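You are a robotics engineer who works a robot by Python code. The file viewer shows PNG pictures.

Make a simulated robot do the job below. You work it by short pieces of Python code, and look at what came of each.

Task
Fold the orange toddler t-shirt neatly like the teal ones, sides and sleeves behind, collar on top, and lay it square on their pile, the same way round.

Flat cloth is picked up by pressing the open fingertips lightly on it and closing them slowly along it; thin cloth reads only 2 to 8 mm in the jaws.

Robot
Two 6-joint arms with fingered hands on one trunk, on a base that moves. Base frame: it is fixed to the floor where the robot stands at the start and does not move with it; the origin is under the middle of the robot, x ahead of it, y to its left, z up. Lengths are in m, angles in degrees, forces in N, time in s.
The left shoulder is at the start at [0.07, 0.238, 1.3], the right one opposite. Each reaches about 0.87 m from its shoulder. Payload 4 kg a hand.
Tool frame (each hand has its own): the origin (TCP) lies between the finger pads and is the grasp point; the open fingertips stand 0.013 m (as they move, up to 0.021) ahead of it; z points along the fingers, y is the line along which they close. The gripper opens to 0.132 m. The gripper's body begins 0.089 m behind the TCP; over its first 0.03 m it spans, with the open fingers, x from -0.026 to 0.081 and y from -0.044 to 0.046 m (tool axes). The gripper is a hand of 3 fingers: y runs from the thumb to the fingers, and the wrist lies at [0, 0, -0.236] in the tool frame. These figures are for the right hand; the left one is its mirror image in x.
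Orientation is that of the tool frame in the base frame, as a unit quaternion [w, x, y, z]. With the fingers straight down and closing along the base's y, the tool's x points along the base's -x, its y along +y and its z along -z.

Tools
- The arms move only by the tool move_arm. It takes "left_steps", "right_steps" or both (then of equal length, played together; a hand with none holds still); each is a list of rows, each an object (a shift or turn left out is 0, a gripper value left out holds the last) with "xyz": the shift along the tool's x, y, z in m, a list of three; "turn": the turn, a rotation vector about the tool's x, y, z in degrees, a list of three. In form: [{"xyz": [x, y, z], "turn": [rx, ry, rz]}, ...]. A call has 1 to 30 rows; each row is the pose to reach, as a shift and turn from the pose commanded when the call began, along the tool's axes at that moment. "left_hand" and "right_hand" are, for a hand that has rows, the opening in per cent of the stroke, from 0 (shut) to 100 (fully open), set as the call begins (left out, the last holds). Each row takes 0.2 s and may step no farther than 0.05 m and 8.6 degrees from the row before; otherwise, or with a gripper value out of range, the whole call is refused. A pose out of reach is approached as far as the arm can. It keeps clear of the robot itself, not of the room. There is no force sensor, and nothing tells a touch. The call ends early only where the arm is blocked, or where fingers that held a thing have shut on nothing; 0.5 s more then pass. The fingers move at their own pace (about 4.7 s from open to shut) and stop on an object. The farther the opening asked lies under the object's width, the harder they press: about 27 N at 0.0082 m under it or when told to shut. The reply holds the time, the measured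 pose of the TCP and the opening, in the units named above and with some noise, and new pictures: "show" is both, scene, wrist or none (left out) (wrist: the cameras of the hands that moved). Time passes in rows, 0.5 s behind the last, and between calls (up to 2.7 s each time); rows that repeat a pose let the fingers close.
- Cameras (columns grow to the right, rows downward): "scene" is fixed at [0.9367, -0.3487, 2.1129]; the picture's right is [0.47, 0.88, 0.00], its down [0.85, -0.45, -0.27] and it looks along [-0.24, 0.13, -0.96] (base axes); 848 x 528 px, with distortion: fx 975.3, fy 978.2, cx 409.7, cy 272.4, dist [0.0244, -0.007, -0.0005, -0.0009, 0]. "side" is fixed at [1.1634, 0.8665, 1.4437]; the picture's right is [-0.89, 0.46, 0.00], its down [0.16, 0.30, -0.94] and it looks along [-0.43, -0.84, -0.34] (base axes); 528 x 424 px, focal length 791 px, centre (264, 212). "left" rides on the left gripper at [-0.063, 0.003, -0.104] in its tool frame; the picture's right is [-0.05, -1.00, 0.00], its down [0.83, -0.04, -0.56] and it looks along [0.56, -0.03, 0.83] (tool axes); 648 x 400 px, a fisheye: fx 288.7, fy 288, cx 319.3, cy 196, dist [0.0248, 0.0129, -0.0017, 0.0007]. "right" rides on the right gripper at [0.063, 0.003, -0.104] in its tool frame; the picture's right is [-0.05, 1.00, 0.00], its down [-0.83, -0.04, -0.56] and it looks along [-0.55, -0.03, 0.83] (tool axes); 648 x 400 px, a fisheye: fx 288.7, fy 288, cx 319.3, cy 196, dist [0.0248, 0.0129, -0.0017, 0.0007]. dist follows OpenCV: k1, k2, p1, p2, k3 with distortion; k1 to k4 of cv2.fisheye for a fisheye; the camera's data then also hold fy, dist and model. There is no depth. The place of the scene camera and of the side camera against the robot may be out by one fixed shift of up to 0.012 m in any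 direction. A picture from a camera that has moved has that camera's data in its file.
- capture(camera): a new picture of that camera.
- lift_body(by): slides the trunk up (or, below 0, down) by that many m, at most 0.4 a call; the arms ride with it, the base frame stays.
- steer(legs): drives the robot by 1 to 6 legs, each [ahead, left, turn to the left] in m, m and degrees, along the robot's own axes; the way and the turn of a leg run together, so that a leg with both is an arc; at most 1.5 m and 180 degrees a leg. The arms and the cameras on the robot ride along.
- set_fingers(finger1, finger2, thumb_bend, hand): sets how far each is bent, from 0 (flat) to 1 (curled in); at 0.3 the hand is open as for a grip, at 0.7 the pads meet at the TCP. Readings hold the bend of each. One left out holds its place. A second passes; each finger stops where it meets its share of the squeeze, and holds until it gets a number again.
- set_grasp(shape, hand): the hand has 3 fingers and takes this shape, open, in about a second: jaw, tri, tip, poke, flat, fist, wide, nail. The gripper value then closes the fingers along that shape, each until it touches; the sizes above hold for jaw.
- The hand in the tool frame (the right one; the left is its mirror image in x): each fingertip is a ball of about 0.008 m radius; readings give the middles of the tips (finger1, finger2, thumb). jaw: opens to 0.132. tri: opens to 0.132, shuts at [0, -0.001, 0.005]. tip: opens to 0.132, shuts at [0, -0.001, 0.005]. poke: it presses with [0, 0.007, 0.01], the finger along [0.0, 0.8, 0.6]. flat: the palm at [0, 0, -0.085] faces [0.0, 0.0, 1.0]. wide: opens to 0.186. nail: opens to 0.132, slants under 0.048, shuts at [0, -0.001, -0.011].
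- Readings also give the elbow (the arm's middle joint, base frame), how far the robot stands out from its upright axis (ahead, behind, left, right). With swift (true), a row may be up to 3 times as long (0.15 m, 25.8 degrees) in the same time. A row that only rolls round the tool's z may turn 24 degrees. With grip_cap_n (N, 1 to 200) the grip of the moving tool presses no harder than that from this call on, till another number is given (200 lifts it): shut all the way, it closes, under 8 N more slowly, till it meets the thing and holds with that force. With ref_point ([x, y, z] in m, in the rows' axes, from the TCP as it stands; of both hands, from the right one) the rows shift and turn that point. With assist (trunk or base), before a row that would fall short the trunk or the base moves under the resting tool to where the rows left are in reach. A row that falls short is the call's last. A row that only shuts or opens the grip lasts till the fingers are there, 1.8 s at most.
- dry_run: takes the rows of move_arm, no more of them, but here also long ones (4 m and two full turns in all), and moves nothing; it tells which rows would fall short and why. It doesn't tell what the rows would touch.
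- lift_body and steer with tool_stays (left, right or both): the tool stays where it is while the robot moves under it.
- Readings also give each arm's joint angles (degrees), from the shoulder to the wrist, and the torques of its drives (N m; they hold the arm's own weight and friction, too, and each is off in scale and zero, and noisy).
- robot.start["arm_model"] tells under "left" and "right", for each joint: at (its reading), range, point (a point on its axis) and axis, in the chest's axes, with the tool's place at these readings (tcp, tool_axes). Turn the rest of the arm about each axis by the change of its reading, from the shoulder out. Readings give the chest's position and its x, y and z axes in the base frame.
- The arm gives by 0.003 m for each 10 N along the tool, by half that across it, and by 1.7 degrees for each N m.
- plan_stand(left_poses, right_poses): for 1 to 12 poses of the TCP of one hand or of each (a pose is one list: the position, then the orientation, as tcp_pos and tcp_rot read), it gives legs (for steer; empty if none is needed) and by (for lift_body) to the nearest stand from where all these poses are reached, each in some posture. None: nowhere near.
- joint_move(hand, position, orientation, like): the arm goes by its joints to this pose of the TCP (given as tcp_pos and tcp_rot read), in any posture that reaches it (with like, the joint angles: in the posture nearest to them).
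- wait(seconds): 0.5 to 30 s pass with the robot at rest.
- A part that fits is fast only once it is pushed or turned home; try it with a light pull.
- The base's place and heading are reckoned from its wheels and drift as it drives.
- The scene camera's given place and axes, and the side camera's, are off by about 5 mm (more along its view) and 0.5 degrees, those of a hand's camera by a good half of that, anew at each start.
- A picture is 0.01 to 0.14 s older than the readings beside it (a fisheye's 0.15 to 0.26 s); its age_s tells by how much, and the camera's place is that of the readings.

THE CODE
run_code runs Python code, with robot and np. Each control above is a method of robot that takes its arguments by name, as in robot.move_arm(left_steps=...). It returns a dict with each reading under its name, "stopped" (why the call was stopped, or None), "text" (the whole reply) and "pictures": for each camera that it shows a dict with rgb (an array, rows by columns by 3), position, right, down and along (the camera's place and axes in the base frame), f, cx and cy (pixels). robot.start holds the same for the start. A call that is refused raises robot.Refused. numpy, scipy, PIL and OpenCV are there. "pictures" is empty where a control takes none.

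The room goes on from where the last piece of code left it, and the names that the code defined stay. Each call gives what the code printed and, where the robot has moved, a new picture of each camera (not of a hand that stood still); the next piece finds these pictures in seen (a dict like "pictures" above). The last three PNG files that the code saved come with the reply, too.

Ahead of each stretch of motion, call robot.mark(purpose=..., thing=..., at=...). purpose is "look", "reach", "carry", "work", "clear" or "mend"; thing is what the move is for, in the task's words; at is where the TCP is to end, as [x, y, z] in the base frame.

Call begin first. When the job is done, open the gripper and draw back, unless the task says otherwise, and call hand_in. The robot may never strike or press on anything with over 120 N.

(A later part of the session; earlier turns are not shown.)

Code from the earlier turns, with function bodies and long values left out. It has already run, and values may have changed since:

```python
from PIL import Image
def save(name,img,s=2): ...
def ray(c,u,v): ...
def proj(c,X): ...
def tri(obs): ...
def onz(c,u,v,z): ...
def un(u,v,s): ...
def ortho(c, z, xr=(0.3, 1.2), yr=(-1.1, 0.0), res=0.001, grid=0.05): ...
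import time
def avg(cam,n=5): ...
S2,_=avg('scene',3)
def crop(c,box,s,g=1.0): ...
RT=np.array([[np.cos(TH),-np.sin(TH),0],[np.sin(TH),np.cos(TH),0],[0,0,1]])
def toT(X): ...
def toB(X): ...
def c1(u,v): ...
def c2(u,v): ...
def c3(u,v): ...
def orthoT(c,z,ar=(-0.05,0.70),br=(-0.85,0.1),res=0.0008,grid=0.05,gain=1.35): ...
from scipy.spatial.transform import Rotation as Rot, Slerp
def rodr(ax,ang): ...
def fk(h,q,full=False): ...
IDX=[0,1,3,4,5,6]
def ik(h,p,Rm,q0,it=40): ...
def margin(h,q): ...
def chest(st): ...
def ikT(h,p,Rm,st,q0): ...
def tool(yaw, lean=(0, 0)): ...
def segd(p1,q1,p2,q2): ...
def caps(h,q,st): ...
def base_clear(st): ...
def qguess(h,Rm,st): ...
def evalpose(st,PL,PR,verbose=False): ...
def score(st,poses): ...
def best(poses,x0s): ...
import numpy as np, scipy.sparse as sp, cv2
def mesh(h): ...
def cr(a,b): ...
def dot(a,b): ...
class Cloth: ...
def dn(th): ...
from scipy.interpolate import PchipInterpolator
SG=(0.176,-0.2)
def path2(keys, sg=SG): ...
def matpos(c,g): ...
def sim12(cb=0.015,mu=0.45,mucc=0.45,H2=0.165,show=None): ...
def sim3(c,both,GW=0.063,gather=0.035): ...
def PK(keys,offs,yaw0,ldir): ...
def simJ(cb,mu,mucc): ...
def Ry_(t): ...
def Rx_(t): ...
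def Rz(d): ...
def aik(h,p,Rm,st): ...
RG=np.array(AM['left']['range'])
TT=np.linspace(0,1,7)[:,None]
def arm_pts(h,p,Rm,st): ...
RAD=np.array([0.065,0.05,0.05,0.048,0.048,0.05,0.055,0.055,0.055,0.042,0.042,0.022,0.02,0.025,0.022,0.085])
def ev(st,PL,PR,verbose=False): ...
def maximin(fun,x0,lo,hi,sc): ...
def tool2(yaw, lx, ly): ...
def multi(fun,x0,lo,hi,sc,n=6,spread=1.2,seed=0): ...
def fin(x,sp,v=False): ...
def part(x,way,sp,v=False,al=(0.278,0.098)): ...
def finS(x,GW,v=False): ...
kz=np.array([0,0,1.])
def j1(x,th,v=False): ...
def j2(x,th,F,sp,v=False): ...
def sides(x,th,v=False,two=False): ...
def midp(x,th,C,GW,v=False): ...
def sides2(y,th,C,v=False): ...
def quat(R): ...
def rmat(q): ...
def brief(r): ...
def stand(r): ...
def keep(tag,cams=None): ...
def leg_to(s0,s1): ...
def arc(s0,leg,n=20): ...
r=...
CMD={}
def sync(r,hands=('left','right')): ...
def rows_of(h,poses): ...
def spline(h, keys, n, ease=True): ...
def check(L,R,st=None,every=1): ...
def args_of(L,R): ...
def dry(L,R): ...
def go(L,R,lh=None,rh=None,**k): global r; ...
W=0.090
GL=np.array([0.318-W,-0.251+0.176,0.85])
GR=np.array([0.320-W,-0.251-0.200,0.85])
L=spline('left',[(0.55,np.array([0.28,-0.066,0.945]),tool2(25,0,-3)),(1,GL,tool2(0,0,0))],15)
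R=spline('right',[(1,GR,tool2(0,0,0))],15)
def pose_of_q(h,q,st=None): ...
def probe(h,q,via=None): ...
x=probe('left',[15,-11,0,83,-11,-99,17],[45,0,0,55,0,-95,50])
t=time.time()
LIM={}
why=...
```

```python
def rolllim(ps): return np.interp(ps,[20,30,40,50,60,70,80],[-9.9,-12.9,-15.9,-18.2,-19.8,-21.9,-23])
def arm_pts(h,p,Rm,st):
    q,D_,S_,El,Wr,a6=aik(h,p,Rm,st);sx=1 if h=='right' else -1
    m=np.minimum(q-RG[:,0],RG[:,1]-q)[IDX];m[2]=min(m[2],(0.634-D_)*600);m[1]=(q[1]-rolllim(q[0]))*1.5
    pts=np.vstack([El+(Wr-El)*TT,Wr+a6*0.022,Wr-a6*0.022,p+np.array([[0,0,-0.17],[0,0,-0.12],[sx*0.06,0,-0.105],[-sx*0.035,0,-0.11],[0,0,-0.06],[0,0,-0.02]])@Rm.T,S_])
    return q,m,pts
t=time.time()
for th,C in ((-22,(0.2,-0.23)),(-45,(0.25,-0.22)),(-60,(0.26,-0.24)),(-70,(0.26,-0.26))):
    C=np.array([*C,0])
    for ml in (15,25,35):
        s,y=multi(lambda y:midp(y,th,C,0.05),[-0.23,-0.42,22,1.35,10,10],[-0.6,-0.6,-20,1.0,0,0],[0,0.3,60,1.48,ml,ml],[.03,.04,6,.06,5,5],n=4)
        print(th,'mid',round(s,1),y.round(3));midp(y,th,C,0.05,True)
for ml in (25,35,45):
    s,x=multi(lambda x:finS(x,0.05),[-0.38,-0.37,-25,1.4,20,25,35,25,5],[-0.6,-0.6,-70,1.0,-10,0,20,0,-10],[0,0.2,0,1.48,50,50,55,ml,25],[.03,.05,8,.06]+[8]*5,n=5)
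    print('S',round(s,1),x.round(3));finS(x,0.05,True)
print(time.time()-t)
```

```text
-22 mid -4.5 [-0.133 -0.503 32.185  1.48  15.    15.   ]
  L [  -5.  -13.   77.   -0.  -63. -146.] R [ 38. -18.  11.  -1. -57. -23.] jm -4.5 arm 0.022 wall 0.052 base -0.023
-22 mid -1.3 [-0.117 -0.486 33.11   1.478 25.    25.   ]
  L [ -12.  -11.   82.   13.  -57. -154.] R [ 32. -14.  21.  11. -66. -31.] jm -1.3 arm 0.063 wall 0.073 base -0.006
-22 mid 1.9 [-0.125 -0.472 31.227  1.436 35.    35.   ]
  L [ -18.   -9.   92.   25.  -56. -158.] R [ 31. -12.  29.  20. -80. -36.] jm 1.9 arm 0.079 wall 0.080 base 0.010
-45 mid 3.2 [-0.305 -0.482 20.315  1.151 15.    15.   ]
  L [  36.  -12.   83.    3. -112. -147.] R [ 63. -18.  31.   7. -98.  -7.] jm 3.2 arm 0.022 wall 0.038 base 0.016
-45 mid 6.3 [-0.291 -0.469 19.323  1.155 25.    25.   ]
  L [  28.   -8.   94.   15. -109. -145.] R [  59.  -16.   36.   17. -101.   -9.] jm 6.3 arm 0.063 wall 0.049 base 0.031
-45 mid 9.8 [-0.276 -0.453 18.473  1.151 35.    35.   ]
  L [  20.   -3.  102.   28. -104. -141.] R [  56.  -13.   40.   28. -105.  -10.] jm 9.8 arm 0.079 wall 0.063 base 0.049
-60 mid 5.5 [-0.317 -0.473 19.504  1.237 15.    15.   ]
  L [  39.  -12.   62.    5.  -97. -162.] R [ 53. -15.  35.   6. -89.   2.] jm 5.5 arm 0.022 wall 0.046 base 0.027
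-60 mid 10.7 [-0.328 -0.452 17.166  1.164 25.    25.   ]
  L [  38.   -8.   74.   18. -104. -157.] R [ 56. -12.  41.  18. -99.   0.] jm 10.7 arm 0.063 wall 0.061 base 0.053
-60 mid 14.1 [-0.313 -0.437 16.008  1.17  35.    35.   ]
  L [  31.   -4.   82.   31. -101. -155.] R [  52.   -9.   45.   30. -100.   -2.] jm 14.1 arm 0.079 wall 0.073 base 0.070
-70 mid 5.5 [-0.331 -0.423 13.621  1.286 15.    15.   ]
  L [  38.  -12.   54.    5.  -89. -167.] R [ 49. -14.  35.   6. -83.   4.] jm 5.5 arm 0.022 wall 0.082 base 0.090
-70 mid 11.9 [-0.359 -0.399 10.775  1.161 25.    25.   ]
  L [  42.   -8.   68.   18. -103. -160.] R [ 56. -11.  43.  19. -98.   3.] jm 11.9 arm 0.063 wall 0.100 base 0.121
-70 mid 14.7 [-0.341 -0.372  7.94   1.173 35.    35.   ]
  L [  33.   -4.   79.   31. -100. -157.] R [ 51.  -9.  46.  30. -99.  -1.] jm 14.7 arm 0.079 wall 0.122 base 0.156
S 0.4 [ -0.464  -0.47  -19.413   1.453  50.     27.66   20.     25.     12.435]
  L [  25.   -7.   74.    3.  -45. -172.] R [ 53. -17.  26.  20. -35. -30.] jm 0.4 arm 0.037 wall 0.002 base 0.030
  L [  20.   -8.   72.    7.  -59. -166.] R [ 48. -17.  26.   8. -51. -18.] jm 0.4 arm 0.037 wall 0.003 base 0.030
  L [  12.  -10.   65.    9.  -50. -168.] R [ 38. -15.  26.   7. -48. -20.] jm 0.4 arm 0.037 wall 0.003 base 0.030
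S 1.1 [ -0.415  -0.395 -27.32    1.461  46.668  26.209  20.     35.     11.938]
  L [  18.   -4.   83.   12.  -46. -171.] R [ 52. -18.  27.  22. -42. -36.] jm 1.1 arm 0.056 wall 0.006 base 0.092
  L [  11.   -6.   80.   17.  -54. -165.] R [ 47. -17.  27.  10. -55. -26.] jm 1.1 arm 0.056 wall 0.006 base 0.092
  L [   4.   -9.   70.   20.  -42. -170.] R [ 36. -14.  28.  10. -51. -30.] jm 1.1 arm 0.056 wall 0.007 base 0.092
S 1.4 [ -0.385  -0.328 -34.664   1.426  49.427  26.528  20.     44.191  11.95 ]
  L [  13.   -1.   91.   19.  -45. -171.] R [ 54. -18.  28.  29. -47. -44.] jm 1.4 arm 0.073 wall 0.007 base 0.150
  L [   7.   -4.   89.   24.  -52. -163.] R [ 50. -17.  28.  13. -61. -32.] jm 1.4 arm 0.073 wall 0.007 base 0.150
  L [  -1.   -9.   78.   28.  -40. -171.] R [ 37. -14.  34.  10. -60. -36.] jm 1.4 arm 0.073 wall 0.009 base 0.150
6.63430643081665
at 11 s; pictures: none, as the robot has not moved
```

```python
def finS2(x,GW,way,v=False):
    st=x[:4];o=[[base_clear(st)*200,(-0.13-st[0])*400]];k=len(way)
    for (a,z),l1,l2 in zip(way,x[6:6+k],x[6+k:6+2*k]):
        o.append(ev(st,(np.array([a,-0.623+GW,z]),tool2(182,-x[4],l1)),(np.array([a,-0.623-GW,z]),tool2(2,-x[5],-l2)),v))
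    return np.concatenate(o)
t=time.time()
way=((0.27,1.05),(0.185,0.96),(0.095,0.85))
for GW in (0.05,0.06):
  for ml,mr in ((15,0),(15,12),(25,0),(25,12),(40,0),(40,12)):
    s,x=multi(lambda x:finS2(x,GW,way),[-0.35,-0.3,-35,1.4,ml,mr,20,10,10,50,45,40],[-0.6,-0.6,-80,1.0,0,-10,-20,-20,5,0,0,20],[0,0.2,0,1.48,ml,mr,50,50,55,60,60,60],[.03,.05,8,.06]+[8]*8,n=4)
    print('S',GW,round(s,1),x.round(3))
    if GW==0.05 and ml==25: finS2(x,GW,way,True)
print(time.time()-t)
```

```text
S 0.05 2.9 [ -0.542  -0.403 -16.251   1.324  15.      0.     40.235  18.397   5.
  60.     41.656  23.961]
S 0.05 4.4 [ -0.554  -0.451 -12.926   1.317  15.      5.854  41.649  19.222   5.
  60.     41.656  22.669]
S 0.05 5.6 [ -0.555  -0.423 -13.155   1.312  25.     -0.     43.858  19.691   5.
  60.     43.567  20.23 ]
  L [  62.  -13.   35.    1.  -49. -166.] R [ 59. -12.  35.   1. -34.  -9.] jm 5.6 arm 0.022 wall 0.048 base 0.092
  L [  58.  -13.   35.    8.  -66. -161.] R [ 44. -13.  54.  -3. -56.  -9.] jm 5.6 arm 0.031 wall 0.050 base 0.092
  L [  48.  -14.   35.   12.  -69. -160.] R [ 42. -13.  48.  -7. -70.  -7.] jm 5.6 arm 0.022 wall 0.050 base 0.092
S 0.05 5.9 [ -0.544  -0.444 -13.001   1.347  23.505   4.739  38.963  17.367   5.
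  60.     41.027  20.   ]
  L [  60.  -12.   35.    3.  -52. -166.] R [ 55. -12.  35.  10. -32. -17.] jm 5.9 arm 0.032 wall 0.029 base 0.071
  L [  55.  -12.   35.    9.  -66. -162.] R [ 43. -13.  51.   2. -55. -12.] jm 5.9 arm 0.036 wall 0.029 base 0.071
  L [  44.  -13.   35.   11.  -67. -161.] R [ 40. -12.  44.  -2. -66.  -9.] jm 5.9 arm 0.027 wall 0.029 base 0.071
S 0.05 5.5 [ -0.553  -0.422 -13.299   1.317  25.119  -0.     43.252  19.379   5.
  60.     41.656  20.   ]
S 0.05 4.2 [ -0.442  -0.36  -26.26    1.439  40.      7.741  19.996   9.996   5.
  60.     30.9    60.   ]
S 0.06 5.0 [ -0.566  -0.448 -12.063   1.289  15.     -0.     45.017  20.981   5.
  60.     41.656  20.   ]
S 0.06 5.0 [ -0.559  -0.448 -12.531   1.309  15.      0.99   42.723  19.791   5.
  60.     41.656  20.   ]
S 0.06 6.2 [ -0.561  -0.442 -11.761   1.305  21.898   0.     44.361  20.23    5.
  60.     43.904  20.   ]
S 0.06 6.2 [ -0.547  -0.442 -12.678   1.343  22.432   1.786  39.43   17.69    5.
  60.     41.381  20.   ]
S 0.06 6.2 [ -0.561  -0.442 -11.761   1.305  21.898  -0.     44.361  20.23    5.
  60.     43.905  20.   ]
S 0.06 4.7 [ -0.443  -0.353 -26.351   1.436  40.      4.612  19.996   9.996   5.
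  60.     30.968  60.   ]
18.0601544380188
at 11 s; pictures: none, as the robot has not moved
```

```python
def obst(h,p,Rm,st):
    q,m,pts=arm_pts(h,p,Rm,st);o=[]
    for (a,b,rad,top) in ((0.37,0.16,0.07,0.96),(0.10,0.06,0.02,0.885),(0.17,0.12,0.02,0.885),(0.05,0.13,0.02,0.885)):
        dh=np.maximum(np.hypot(pts[:,0]-a,pts[:,1]-b)-rad,0);dz=np.maximum(pts[:,2]-top,0);o.append((np.hypot(dh,dz)-RAD).min())
    return min(o)
def sdr(x,th,C,v=False):
    st=x[:4];C=np.array([*C,0]);d,n=dn(th);o=[[base_clear(st)*200,(-0.14-st[0])*400]];F=C-W*n
    for (dx,z),l1,l2 in zip(((0,1.17),(0.09,1.06),(0.18,0.97),(0.10,0.92),(0.02,0.815)),x[6:11],x[11:16]):
        PL=(F+dx*n+SG[0]*d+z*kz,tool2(th,x[4],l1));PR=(F+dx*n+SG[1]*d+z*kz,tool2(th,-x[5],l2))
        o+=[ev(st,PL,PR,v),[min(obst('left',*PL,st),obst('right',*PR,st))*200]]
    return np.concatenate(o)
t=time.time()
for th,C in ((-45,(0.25,-0.225)),(-55,(0.26,-0.25)),(-65,(0.27,-0.27)),(-75,(0.27,-0.28))):
    s,x=multi(lambda x:sdr(x,th,C),[-0.3,0.2,max(th+10,-50),1.4,5,5]+[-20,-30,-40,-30,-20]*2,[-0.6,-0.6,-80,1.0,0,0]+[-45]*10,[0,0.5,0,1.48,10,10]+[0,0,0,0,-15]*2,[.03,.05,6,.05,4,4]+[6]*10,n=3)
    print(th,C,round(s,1),x.round(3));sdr(x,th,C,True)
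    for ml in (12,20):
        s,y=multi(lambda y:midp(y,th,np.array([*C,0]),0.052),[-0.3,-0.45,18,1.25,10,10],[-0.6,-0.6,-20,1.0,0,0],[0,0.3,60,1.48,ml,ml],[.03,.04,6,.06,5,5],n=3)
        print('     mid',round(s,1),y.round(3));midp(y,th,np.array([*C,0]),0.052,True)
print(time.time()-t)
```

```text
-45 (0.25, -0.225) 12.6 [ -0.282   0.266 -44.615   1.334   3.46   10.    -45.    -31.093 -45.
 -27.047 -15.    -44.8   -24.524 -45.    -26.807 -17.601]
  L [  34.   -6.  113.   -2. -102.   -2.] R [  34.   -6.  113.    4. -102.    0.] jm 12.6 arm 0.238 wall 0.488 base 0.109
  L [ 45.  -3.  75.   1. -89.   0.] R [ 50.  -3.  68.   8. -93.   2.] jm 20.9 arm 0.238 wall 0.406 base 0.109
  L [ 49.  -2.  44.   2. -48.  -1.] R [ 49.  -2.  44.  10. -48.  -6.] jm 12.6 arm 0.238 wall 0.360 base 0.109
  L [ 44.  -2.  53.   1. -70.  -0.] R [ 43.  -2.  53.   8. -70.  -2.] jm 21.3 arm 0.238 wall 0.406 base 0.109
  L [ 36.  -2.  50.   1. -71.   0.] R [ 33.  -2.  54.   8. -70.  -2.] jm 17.2 arm 0.238 wall 0.438 base 0.109
     mid 2.4 [-0.309 -0.487 20.184  1.15  12.    12.   ]
  L [  37.  -13.   81.   -1. -113. -148.] R [ 64. -19.  30.   4. -97.  -7.] jm 2.4 arm 0.014 wall 0.034 base 0.012
     mid 4.6 [-0.297 -0.477 19.364  1.158 20.    20.   ]
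  L [  31.  -10.   90.    9. -110. -146.] R [ 61. -17.  33.  12. -99.  -9.] jm 4.6 arm 0.046 wall 0.041 base 0.023
-55 (0.26, -0.25) 13.2 [ -0.173   0.324 -54.376   1.342   5.467  10.    -45.    -31.093 -45.
 -27.047 -16.61  -45.    -24.524 -43.665 -26.807 -17.601]
  L [  33.   -5.  114.    1. -102.   -1.] R [  32.   -5.  115.    5. -102.    0.] jm 13.2 arm 0.241 wall 0.501 base 0.077
  L [ 43.  -3.  76.   3. -89.  -0.] R [ 48.  -2.  70.   8. -93.   2.] jm 21.0 arm 0.242 wall 0.423 base 0.077
  L [ 48.  -2.  44.   5. -48.  -4.] R [ 49.  -2.  44.  11. -49.  -6.] jm 13.2 arm 0.241 wall 0.354 base 0.077
  L [ 42.  -2.  54.   4. -69.  -1.] R [ 42.  -2.  55.   9. -69.  -2.] jm 21.4 arm 0.241 wall 0.415 base 0.077
  L [ 34.  -2.  52.   4. -69.  -1.] R [ 32.  -2.  55.   9. -69.  -2.] jm 17.4 arm 0.241 wall 0.464 base 0.077
     mid 3.4 [-0.315 -0.485 18.698  1.208 12.    12.   ]
  L [  38.  -13.   69.    1. -103. -156.] R [ 58. -17.  32.   3. -91.  -2.] jm 3.4 arm 0.014 wall 0.032 base 0.017
     mid 7.2 [-0.319 -0.469 17.059  1.16  20.    20.   ]
  L [  37.  -10.   79.   11. -108. -153.] R [ 59. -15.  37.  12. -99.  -3.] jm 7.2 arm 0.046 wall 0.043 base 0.036
-65 (0.27, -0.27) 4.1 [ -0.15    0.376 -63.82    1.201   0.     10.    -44.957 -30.003 -45.
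 -30.003 -15.    -42.663 -30.003 -45.    -30.003 -20.003]
  L [  58.    7.   97.    8. -111.    0.] R [  59.  -17.   95.   -8. -111.    3.] jm 4.1 arm 0.231 wall 0.521 base 0.110
  L [ 67.   4.  58.   4. -95.  -3.] R [ 67. -10.  58.   1. -94.   7.] jm 16.4 arm 0.231 wall 0.436 base 0.110
  L [ 68.   3.  33.   4. -56.  -5.] R [ 67.  -9.  33.   1. -55.   3.] jm 4.1 arm 0.231 wall 0.358 base 0.110
  L [ 57.   3.  52.   4. -79.  -3.] R [ 56. -10.  52.   1. -78.   5.] jm 14.1 arm 0.231 wall 0.427 base 0.110
  L [ 47.   4.  55.   3. -87.  -3.] R [ 41. -11.  63.  -0. -83.   5.] jm 8.1 arm 0.231 wall 0.497 base 0.110
     mid 3.4 [-0.296 -0.475 17.74   1.312 12.    12.   ]
  L [  36.  -12.   53.    2.  -87. -166.] R [ 48. -15.  32.   2. -79.   4.] jm 3.4 arm 0.014 wall 0.039 base 0.029
     mid 10.0 [-0.34  -0.459 15.217  1.154 20.    20.   ]
  L [  45.  -10.   66.   12. -105. -159.] R [ 58. -13.  41.  13. -99.   3.] jm 10.0 arm 0.046 wall 0.050 base 0.051
-75 (0.27, -0.28) -2.8 [ -0.133   0.378 -72.479   1.27    0.     10.    -22.985 -31.093 -45.
 -27.047 -18.966 -15.264 -24.524 -45.    -26.807 -15.   ]
  L [  64.   18.   77.   17. -118.   -6.] R [  68.  -23.   66.   -6. -118.   18.] jm -2.8 arm 0.232 wall 0.541 base 0.102
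  L [ 59.  15.  60.  14. -88. -10.] R [ 64. -20.  49.  -7. -88.  15.] jm 1.2 arm 0.232 wall 0.458 base 0.102
  L [ 72.  12.  12.  19. -41. -22.] R [ 71. -17.  12. -12. -38.  18.] jm -2.8 arm 0.231 wall 0.377 base 0.102
  L [ 57.  13.  38.  13. -70. -13.] R [ 56. -19.  37.  -8. -67.  14.] jm 1.1 arm 0.231 wall 0.449 base 0.102
  L [ 42.  14.  49.  14. -73. -12.] R [ 45. -19.  41.  -8. -71.  14.] jm -2.8 arm 0.231 wall 0.522 base 0.102
     mid 3.4 [-0.323 -0.416 12.158  1.293 12.    12.   ]
  L [  40.  -14.   49.    1.  -88. -169.] R [ 44. -15.  42.   2. -85.   7.] jm 3.4 arm 0.014 wall 0.087 base 0.101
     mid 10.8 [-0.366 -0.379  7.306  1.149 20.    20.   ]
  L [  47.  -10.   62.   13. -104. -161.] R [ 58. -12.  41.  14. -99.   5.] jm 10.8 arm 0.046 wall 0.114 base 0.151
7.270257949829102
at 11 s; pictures: none, as the robot has not moved
```

```python
RL0=tool2(0,4,0);RR0=tool2(0,0,0)
L=spline('left',[(0.5,np.array([0.295,-0.064,0.95]),tool2(33,3,-7)),(1,GL,RL0)],16)
R=spline('right',[(1,GR,RR0)],16)
w=check(L,R,every=2);x=dry(L,R)
if x['text'].startswith('every'):
    robot.mark(purpose='reach',thing='orange toddler t-shirt',at=toB([GR[0],GR[1],0.815]).tolist())
    go(L,R,lh=44,rh=44)
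```

```text
L [  55.   -1.   59.   -1. -113.   87.] R [  31.   -1.   83.    2. -105.  -15.] jm 1.6 arm 0.305 wall 0.257 base 0.027
  L [  47.   -3.   69.   -5. -114.   79.] R [  31.   -1.   81.    1. -104.  -15.] jm 1.4 arm 0.299 wall 0.259 base 0.027
  L [  37.   -6.   79.   -9. -112.   67.] R [  32.   -2.   77.    0. -102.  -15.] jm 3.2 arm 0.271 wall 0.262 base 0.027
  L [  28.   -8.   86.  -12. -108.   54.] R [ 32.  -3.  73.  -1. -99. -15.] jm 5.9 arm 0.251 wall 0.265 base 0.027
  L [  21.  -10.   89.  -13. -104.   42.] R [ 33.  -3.  67.  -2. -96. -15.] jm 0.2 arm 0.241 wall 0.269 base 0.027
  L [  17.  -10.   90.  -11. -101.   32.] R [ 34.  -4.  61.  -2. -93. -14.] jm -0.9 arm 0.231 wall 0.272 base 0.027
  L [ 15. -10.  88.  -8. -99.  24.] R [ 36.  -4.  56.  -3. -90. -14.] jm -0.0 arm 0.223 wall 0.275 base 0.027
  L [ 14.  -9.  86.  -6. -98.  19.] R [ 37.  -4.  51.  -3. -88. -13.] jm 1.1 arm 0.220 wall 0.277 base 0.027
  L [ 14.  -9.  85.  -5. -98.  17.] R [ 38.  -4.  49.  -3. -87. -13.] jm 1.4 arm 0.220 wall 0.278 base 0.027
left max step 0.025 m 6.3 deg
right max step 0.011 m 0.8 deg
worst -0.9
left hand would fall short: row 10, 11, 12, 13, 14, 15, 16 (row 10: the arm would meet the robot's body; short by 0.023 m and 6.0 degrees; another posture of the arm reaches the last pose; with assist the robot looks for a place from which the rows are in reach)
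left fingertips at the last pose, as now bent (base frame): [[0.79, -0.264, 0.847], [0.794, -0.241, 0.845], [0.646, -0.223, 0.847]]
right fingertips at the last pose, as now bent (base frame): [[0.724, -0.61, 0.845], [0.72, -0.634, 0.845], [0.576, -0.593, 0.846]]
at 11 s; pictures: scene, side
```

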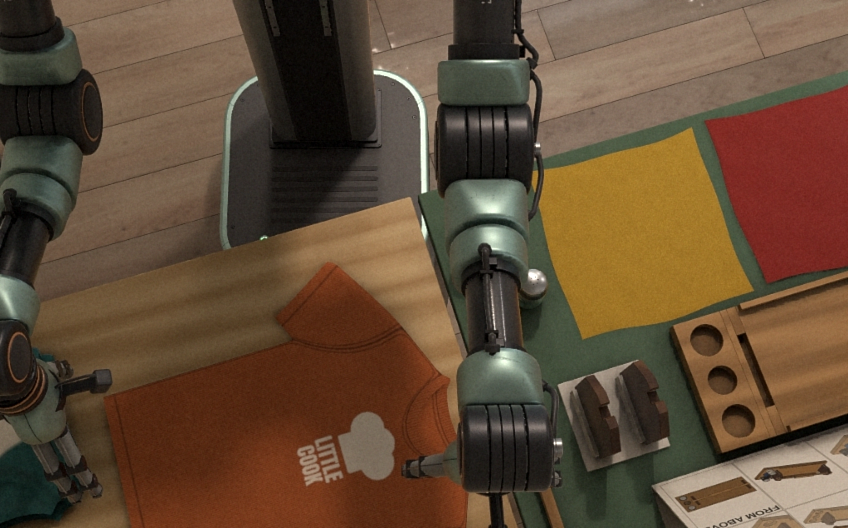

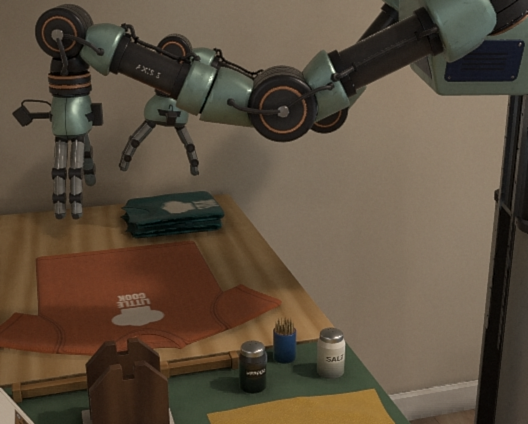

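```python
RL0=tool2(0,5,0)
L=spline('left',[(0.5,np.array([0.30,-0.048,0.95]),tool2(33,6,-6)),(1,GL,RL0)],16)
w=check(L,R,every=3);x=dry(L,R)
if x['text'].startswith('every'):
    robot.mark(purpose='reach',thing='orange toddler t-shirt',at=toB([GR[0],GR[1],0.815]).tolist())
    go(L,R,lh=44,rh=44)
```

```text
L [  54.   -0.   60.   -1. -113.   87.] R [  31.   -1.   83.    2. -105.  -15.] jm 1.7 arm 0.305 wall 0.257 base 0.027
  L [  41.   -3.   76.   -4. -112.   73.] R [  32.   -2.   79.    1. -103.  -15.] jm 2.6 arm 0.297 wall 0.261 base 0.027
  L [  27.   -5.   89.   -6. -107.   55.] R [ 32.  -3.  73.  -1. -99. -15.] jm 7.6 arm 0.277 wall 0.265 base 0.027
  L [  18.   -6.   92.   -5. -102.   37.] R [ 34.  -3.  64.  -2. -95. -15.] jm 5.6 arm 0.259 wall 0.271 base 0.027
  L [ 14.  -8.  89.  -4. -99.  24.] R [ 36.  -4.  56.  -3. -90. -14.] jm 3.6 arm 0.235 wall 0.275 base 0.027
  L [ 14.  -8.  85.  -3. -98.  17.] R [ 38.  -4.  49.  -3. -87. -13.] jm 2.3 arm 0.221 wall 0.278 base 0.027
left max step 0.024 m 6.3 deg
right max step 0.011 m 0.8 deg
worst 1.5
every row is in reach
left fingertips at the last pose, as now bent (base frame): [[0.79, -0.264, 0.847], [0.794, -0.241, 0.845], [0.646, -0.223, 0.847]]
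right fingertips at the last pose, as now bent (base frame): [[0.724, -0.61, 0.845], [0.72, -0.634, 0.845], [0.576, -0.593, 0.846]]
left cmd [ 0.228 -0.075  0.85 ] err mm [-0.5  0.4  1. ] rot err [-0.03 -0.21 -0.17]
right cmd [ 0.23  -0.451  0.85 ] err mm [-0.1 -0.3 -0.3] rot err [ 0.07 -0.09 -0.03]
t 15.5 stopped None
left T [ 0.2275 -0.0746  0.851 ] gap 0.0574 q [13.2, -8.5, 0.0, 86.9, -3.4, -98.5, 17.6] 
    tq [9.1, -3.05, 0.26, 6.05, 0.2, -0.22, -0.11] tips [[-0.0111, 0.0366, 0.0045], [0.0121, 0.0367, 0.0051], [-0.0001, -0.0384, 0.0033]] bend [0.53, 0.53, 0.53]
right T [ 0.2299 -0.4513  0.8497] gap 0.0574 q [37.1, -4.2, 0.0, 51.3, -3.5, -88.4, -13.5] 
    tq [16.19, -0.67, 0.23, 5.79, 0.09, 0.03, 0.02] tips [[0.0121, 0.036, 0.0053], [-0.012, 0.0375, 0.0056], [0.0, -0.0383, 0.0037]] bend [0.53, 0.53, 0.53]
stand [ -0.294  -0.094 -16.077   1.363] out [0.68, 0.26, 0.3, 0.3]
at 16 s; pictures: scene, right, left, side
```

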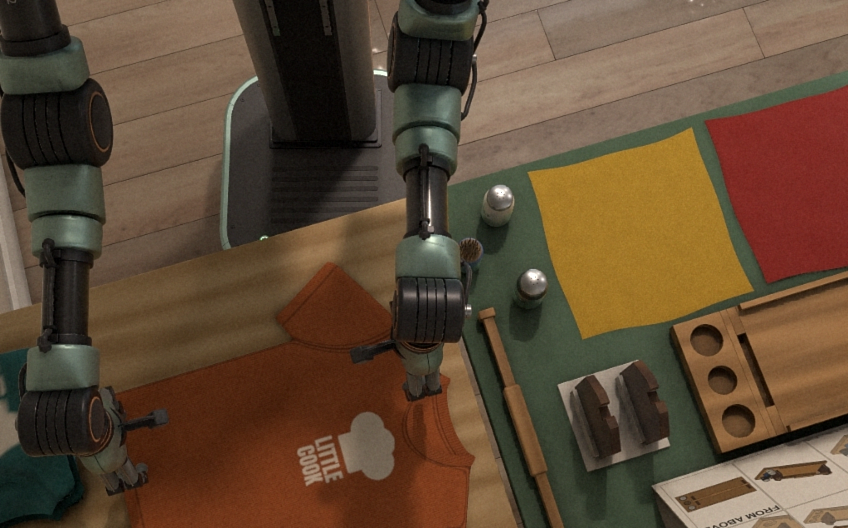

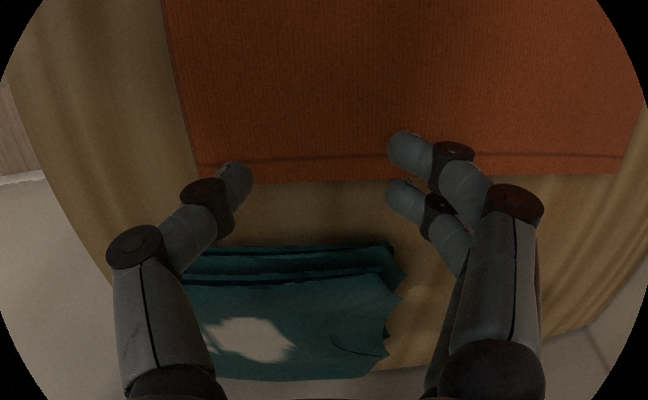

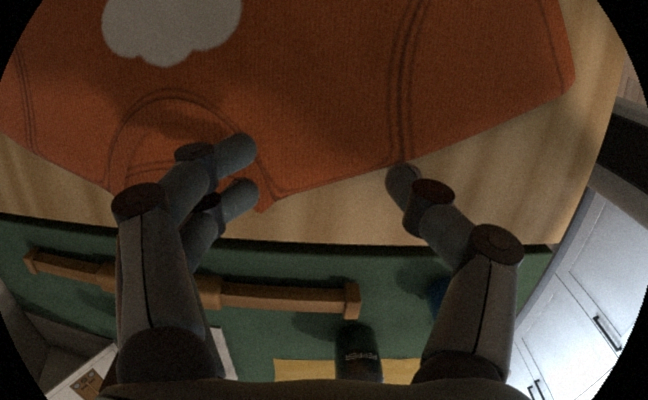

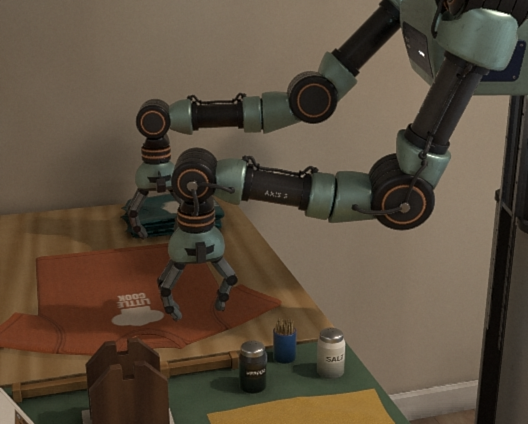

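```python
keep('hover1')
R5,_=avg('right',2);L5,_=avg('left',3)
def tips(h,rr=None):
    rr=rr or r;return np.array(rr[h+'_tcp_pos'])+np.array(rr[h+'_fingertips'])@rmat(rr[h+'_tcp_rot']).T
def ann(c,h,s=3,g=0.6,rr=None):
    im=cv2.resize((255*(c['rgb']/255.)**g).astype(np.uint8),None,fx=s,fy=s,interpolation=cv2.INTER_CUBIC)
    for p in tips(h,rr):
        e=p-c['position'];e/=np.linalg.norm(e);a=np.cross(e,[0,0,1.]);a/=np.linalg.norm(a);b=np.cross(e,a)
        th_=np.linspace(0,2*np.pi,40)[:,None];uv=(proj(c,p+0.008*(np.cos(th_)*a+np.sin(th_)*b))+0.5)*s-0.5
        cv2.polylines(im,[uv.round().astype(np.int32)],True,(0,255,0),1)
    return im
Image.fromarray(np.vstack([ann(L5,'left')[:800],ann(R5,'right')[:800]])).save('c1.png')
a=orthoT(R5,0.80,(0.03,0.55),(-0.60,-0.35),0.0005,gain=2);b=orthoT(L5,0.80,(0.03,0.55),(-0.25,0.1),0.0005,gain=2);c_=orthoT(S2,0.80,(0.03,0.55),(-0.25,0.1),0.0005)
Image.fromarray(np.hstack([c_,b,a])).save('cmp.png')
```

```text
at 16 s; pictures: c1.png, cmp.png
```

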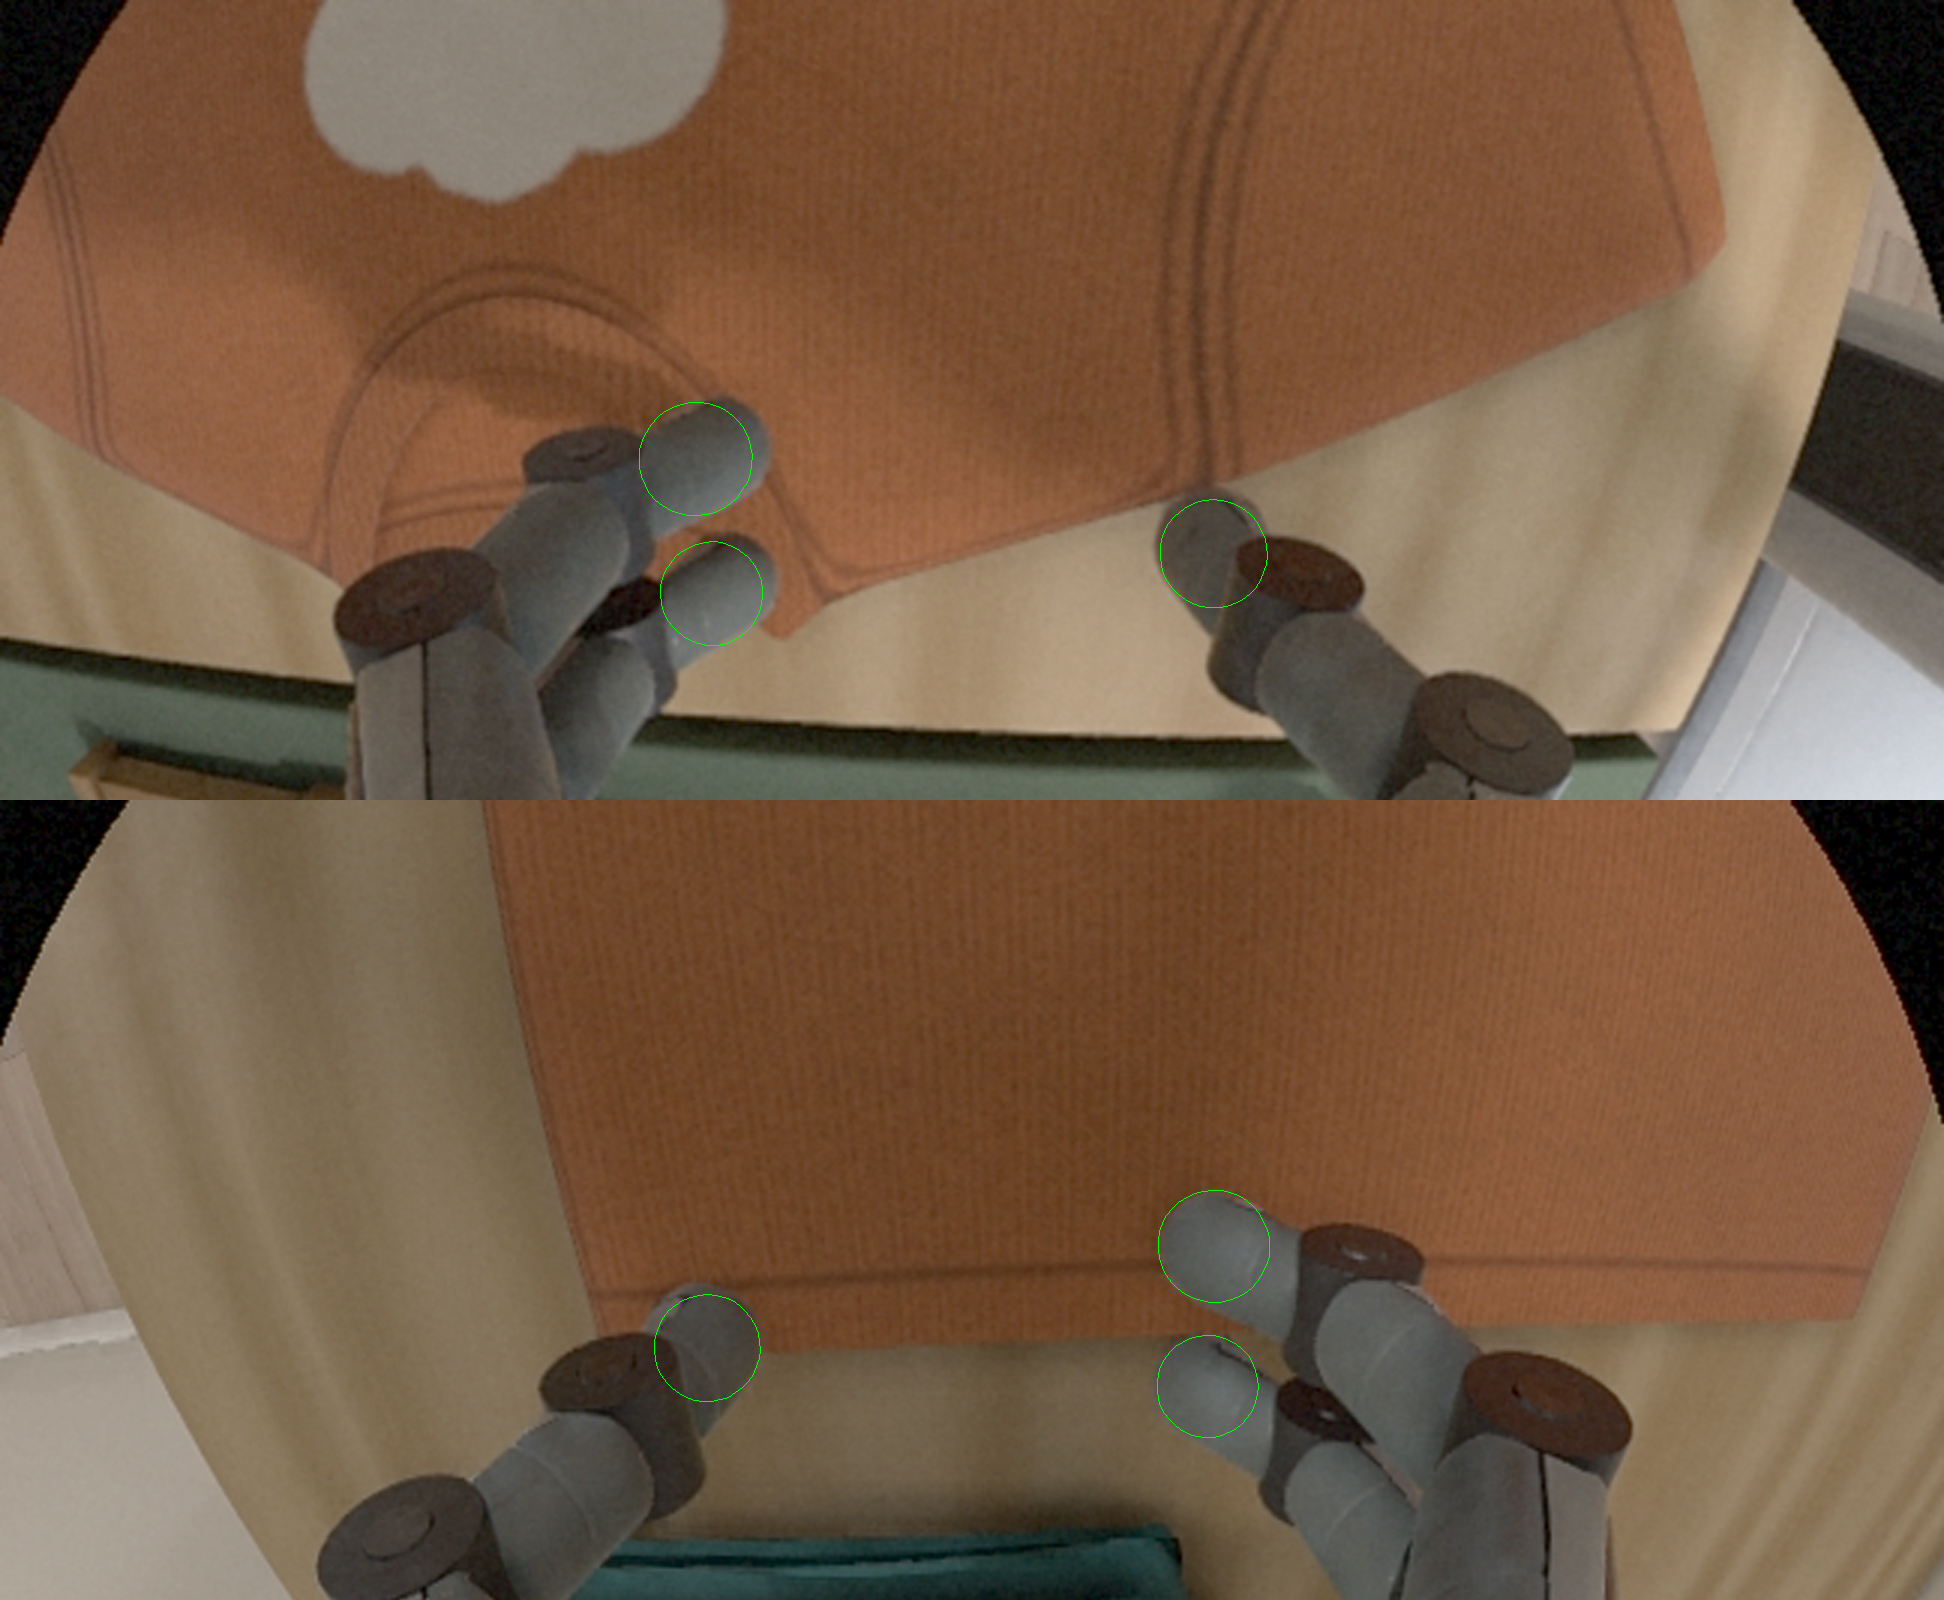

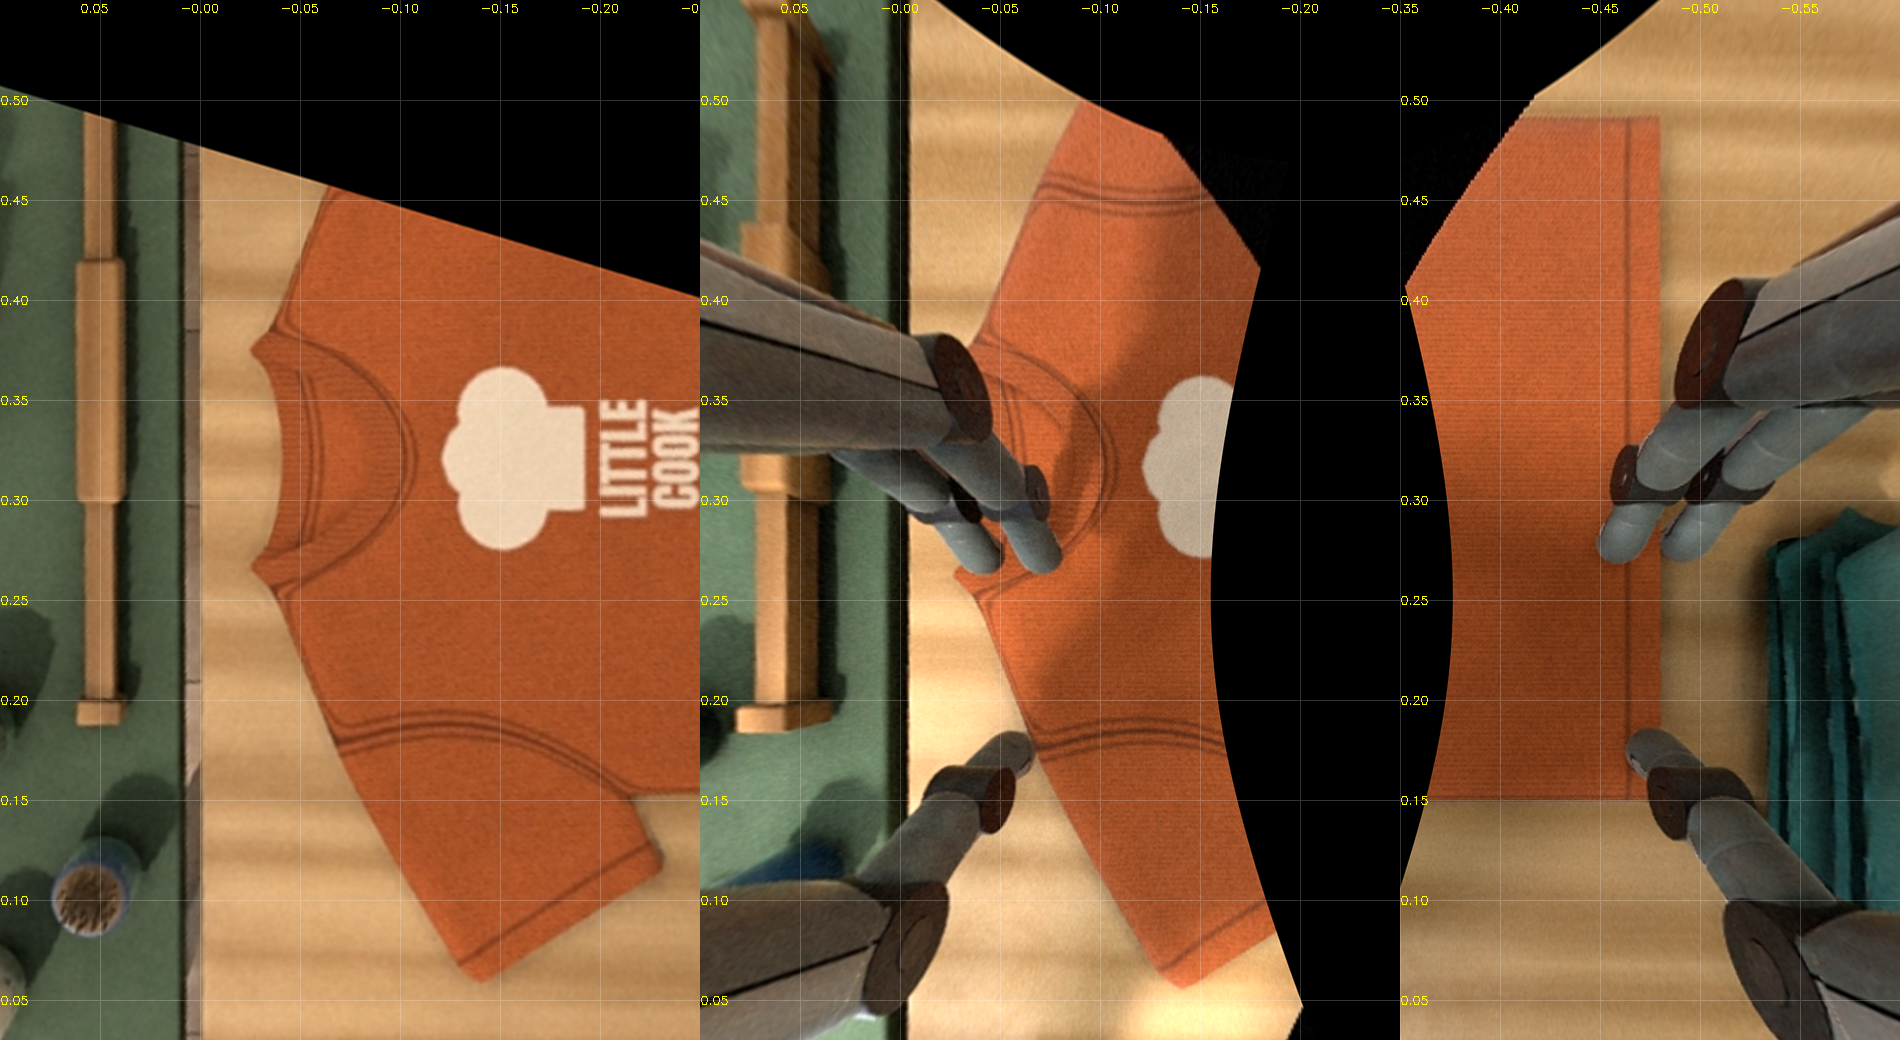

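```python
RL0=tool2(0,5,-1.1);RR0=tool2(0,0,-1.1)
GL=np.array([0.2275,-0.0775,0.8105]);GR=np.array([0.2280,-0.4535,0.8105])
L=spline('left',[(1,GL,RL0)],6);R=spline('right',[(1,GR,RR0)],6)
check(L,R,every=0);x=dry(L,R)
robot.mark(purpose='reach',thing='orange toddler t-shirt',at=toB(GR).tolist())
go(L,R)
for h in ('left','right'): print(h,toT(tips(h))[:,2]-0.008)
```

```text
left max step 0.009 m 0.2 deg
right max step 0.009 m 0.2 deg
worst 2.3
every row is in reach
left fingertips at the last pose, as now bent (base frame): [[0.753, -0.259, 0.808], [0.757, -0.236, 0.806], [0.681, -0.233, 0.806]]
right fingertips at the last pose, as now bent (base frame): [[0.685, -0.605, 0.806], [0.681, -0.629, 0.806], [0.61, -0.602, 0.806]]
left cmd [ 0.2275 -0.0775  0.8105] err mm [-1.   0.9  5.4] rot err [-0.2   0.08 -0.05]
right cmd [ 0.228  -0.4535  0.8105] err mm [0.1 0.2 5.3] rot err [ 0.21  0.01 -0.03]
t 17.0 stopped None
left T [ 0.2265 -0.0766  0.8159] gap 0.0574 q [12.6, -8.5, 0.0, 81.0, -4.0, -90.9, 17.7] 
    tq [6.05, -2.99, 0.34, 2.63, 0.46, 0.03, -0.05] tips [[-0.0111, 0.0366, 0.0045], [0.0121, 0.0367, 0.0051], [-0.0001, -0.0384, 0.0033]] bend [0.53, 0.52, 0.53]
right T [ 0.2281 -0.4533  0.8158] gap 0.0577 q [38.4, -3.6, 0.0, 42.6, -2.6, -80.1, -13.6] 
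    tq [12.81, -0.63, 0.18, 3.26, 0.2, 0.34, 0.05] tips [[0.0121, 0.036, 0.0053], [-0.012, 0.0375, 0.0056], [0.0, -0.0383, 0.0037]] bend [0.53, 0.53, 0.52]
stand [ -0.294  -0.094 -16.077   1.364] out [0.67, 0.26, 0.3, 0.3]
left [0.8052 0.8026 0.8038]
right [0.8031 0.8028 0.8035]
at 17 s; pictures: scene, right, left, side
```

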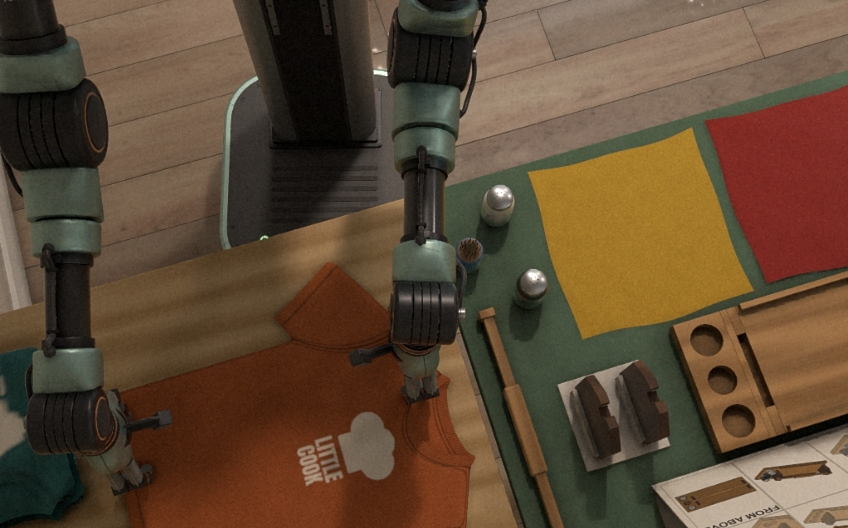

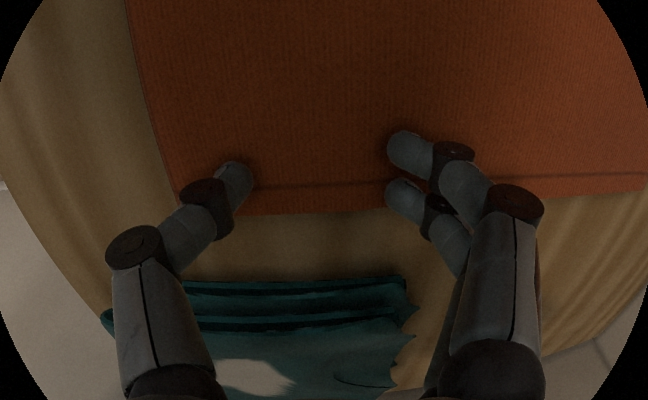

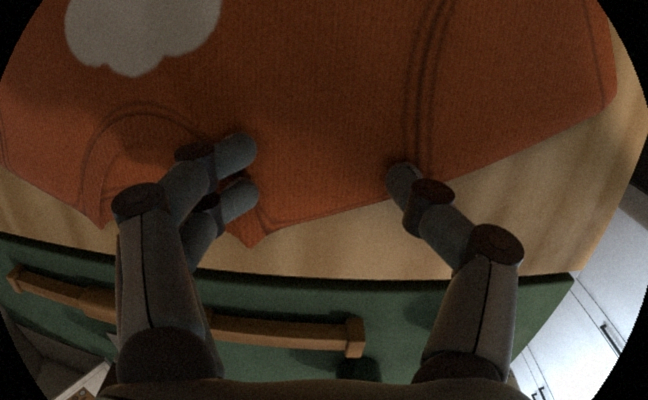

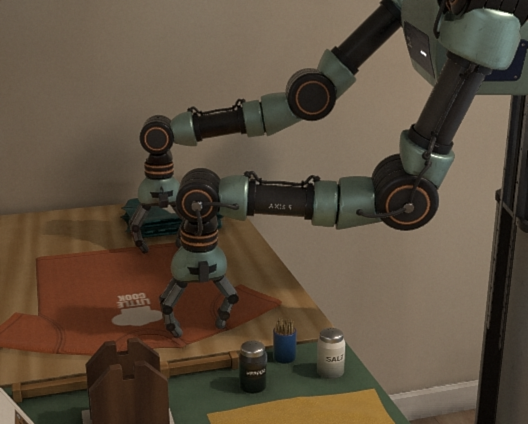

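```python
keep('touch1')
GL[2]=0.813;GR[2]=0.813
robot.mark(purpose='reach',thing='orange toddler t-shirt',at=toB(GR).tolist())
t=time.time()
go([(GL.copy(),RL0)]*10,[(GR.copy(),RR0)]*10,lh=0,rh=0,grip_cap_n=15)
print(time.time()-t);print(r['text'][-400:])
```

```text
left cmd [ 0.2275 -0.0775  0.813 ] err mm [-0.1  0.4  3.7] rot err [-0.13 -0.01 -0.05]
right cmd [ 0.228  -0.4535  0.813 ] err mm [ 1.1 -0.1  2.9] rot err [ 0.13  0.1  -0.03]
t 19.5 stopped None
left T [ 0.2274 -0.0771  0.8167] gap 0.0017 q [12.6, -8.5, 0.0, 81.3, -3.9, -91.3, 17.7] 
    tq [6.91, -1.99, 0.55, 4.19, 0.13, -0.25, -0.11] tips [[-0.0118, 0.0057, 0.0074], [0.0124, 0.014, 0.0052], [-0.0002, -0.011, 0.0052]] bend [0.7, 0.66, 0.69]
right T [ 0.2291 -0.4536  0.8159] gap 0.013 q [38.1, -3.6, 0.0, 43.3, -2.5, -80.3, -13.6] 
    tq [12.99, -0.22, 0.24, 3.98, 0.02, 0.18, 0.01] tips [[0.0119, 0.0103, 0.0052], [-0.0122, 0.0118, 0.0056], [-0.0002, -0.0166, 0.0035]] bend [0.69, 0.68, 0.64]
stand [ -0.294  -0.094 -16.077   1.363] out [0.66, 0.26, 0.3, 0.3]
40.808842420578
, -0.481, 1.13]
left joints allow a turn about the tool's z of: [190.0, -150.0]
right joints allow a turn about the tool's z of: [180.0, -150.0]
trunk travel left (down, up): [-0.809, 0.131]
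robot x, y, heading: [0.2047, -0.1556, -27.3]
stands out: [0.66, 0.26, 0.3, 0.3]
chest position: [0.2061, -0.1552, 1.3631]
chest axes: [[0.8879, -0.46, -0.0014], [0.46, 0.8879, 0.0001], [0.0012, -0.0008, 1.0]]
at 19 s; pictures: scene, right, left, side
```

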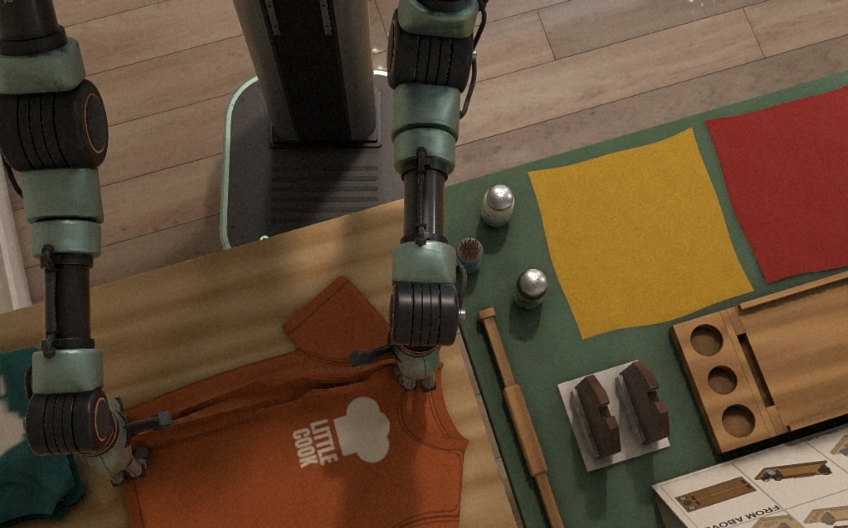

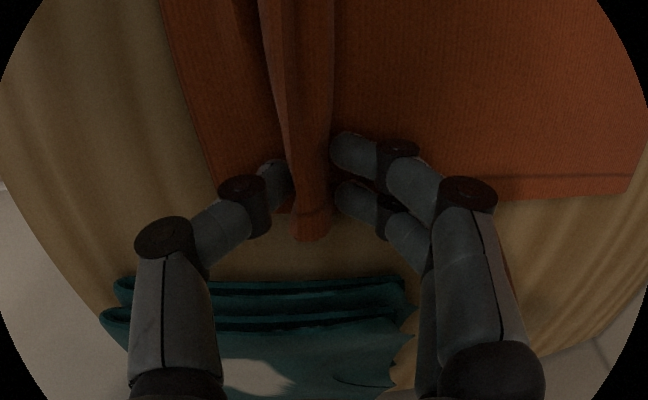

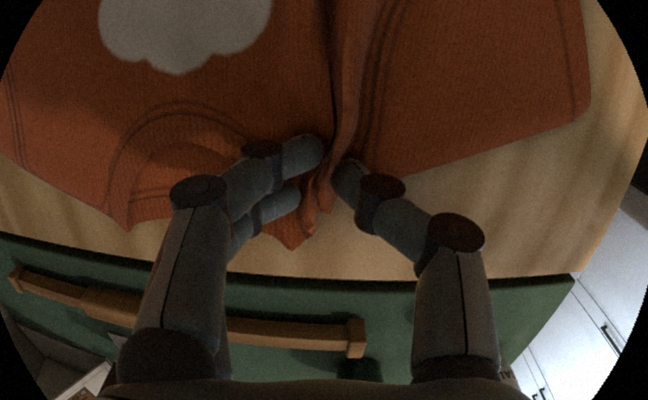

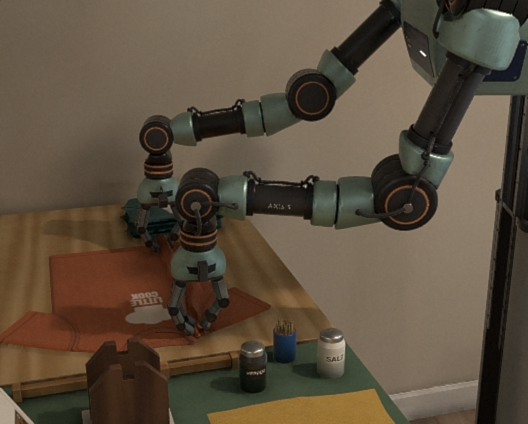

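```python
keep('pinch1')
Lc,_=avg('left',3);Rc,_=avg('right',2);Sc,_=avg('scene',2)
Image.fromarray(np.hstack([crop(Lc,(220,0,440,280),4,0.5),crop(Rc,(200,0,420,280),4,0.5)])).save('c1.png')
Image.fromarray(crop(Sc,(60,250,500,528),4,0.6)).save('c2.png')
```

```text
at 21 s; pictures: c1.png, c2.png
```

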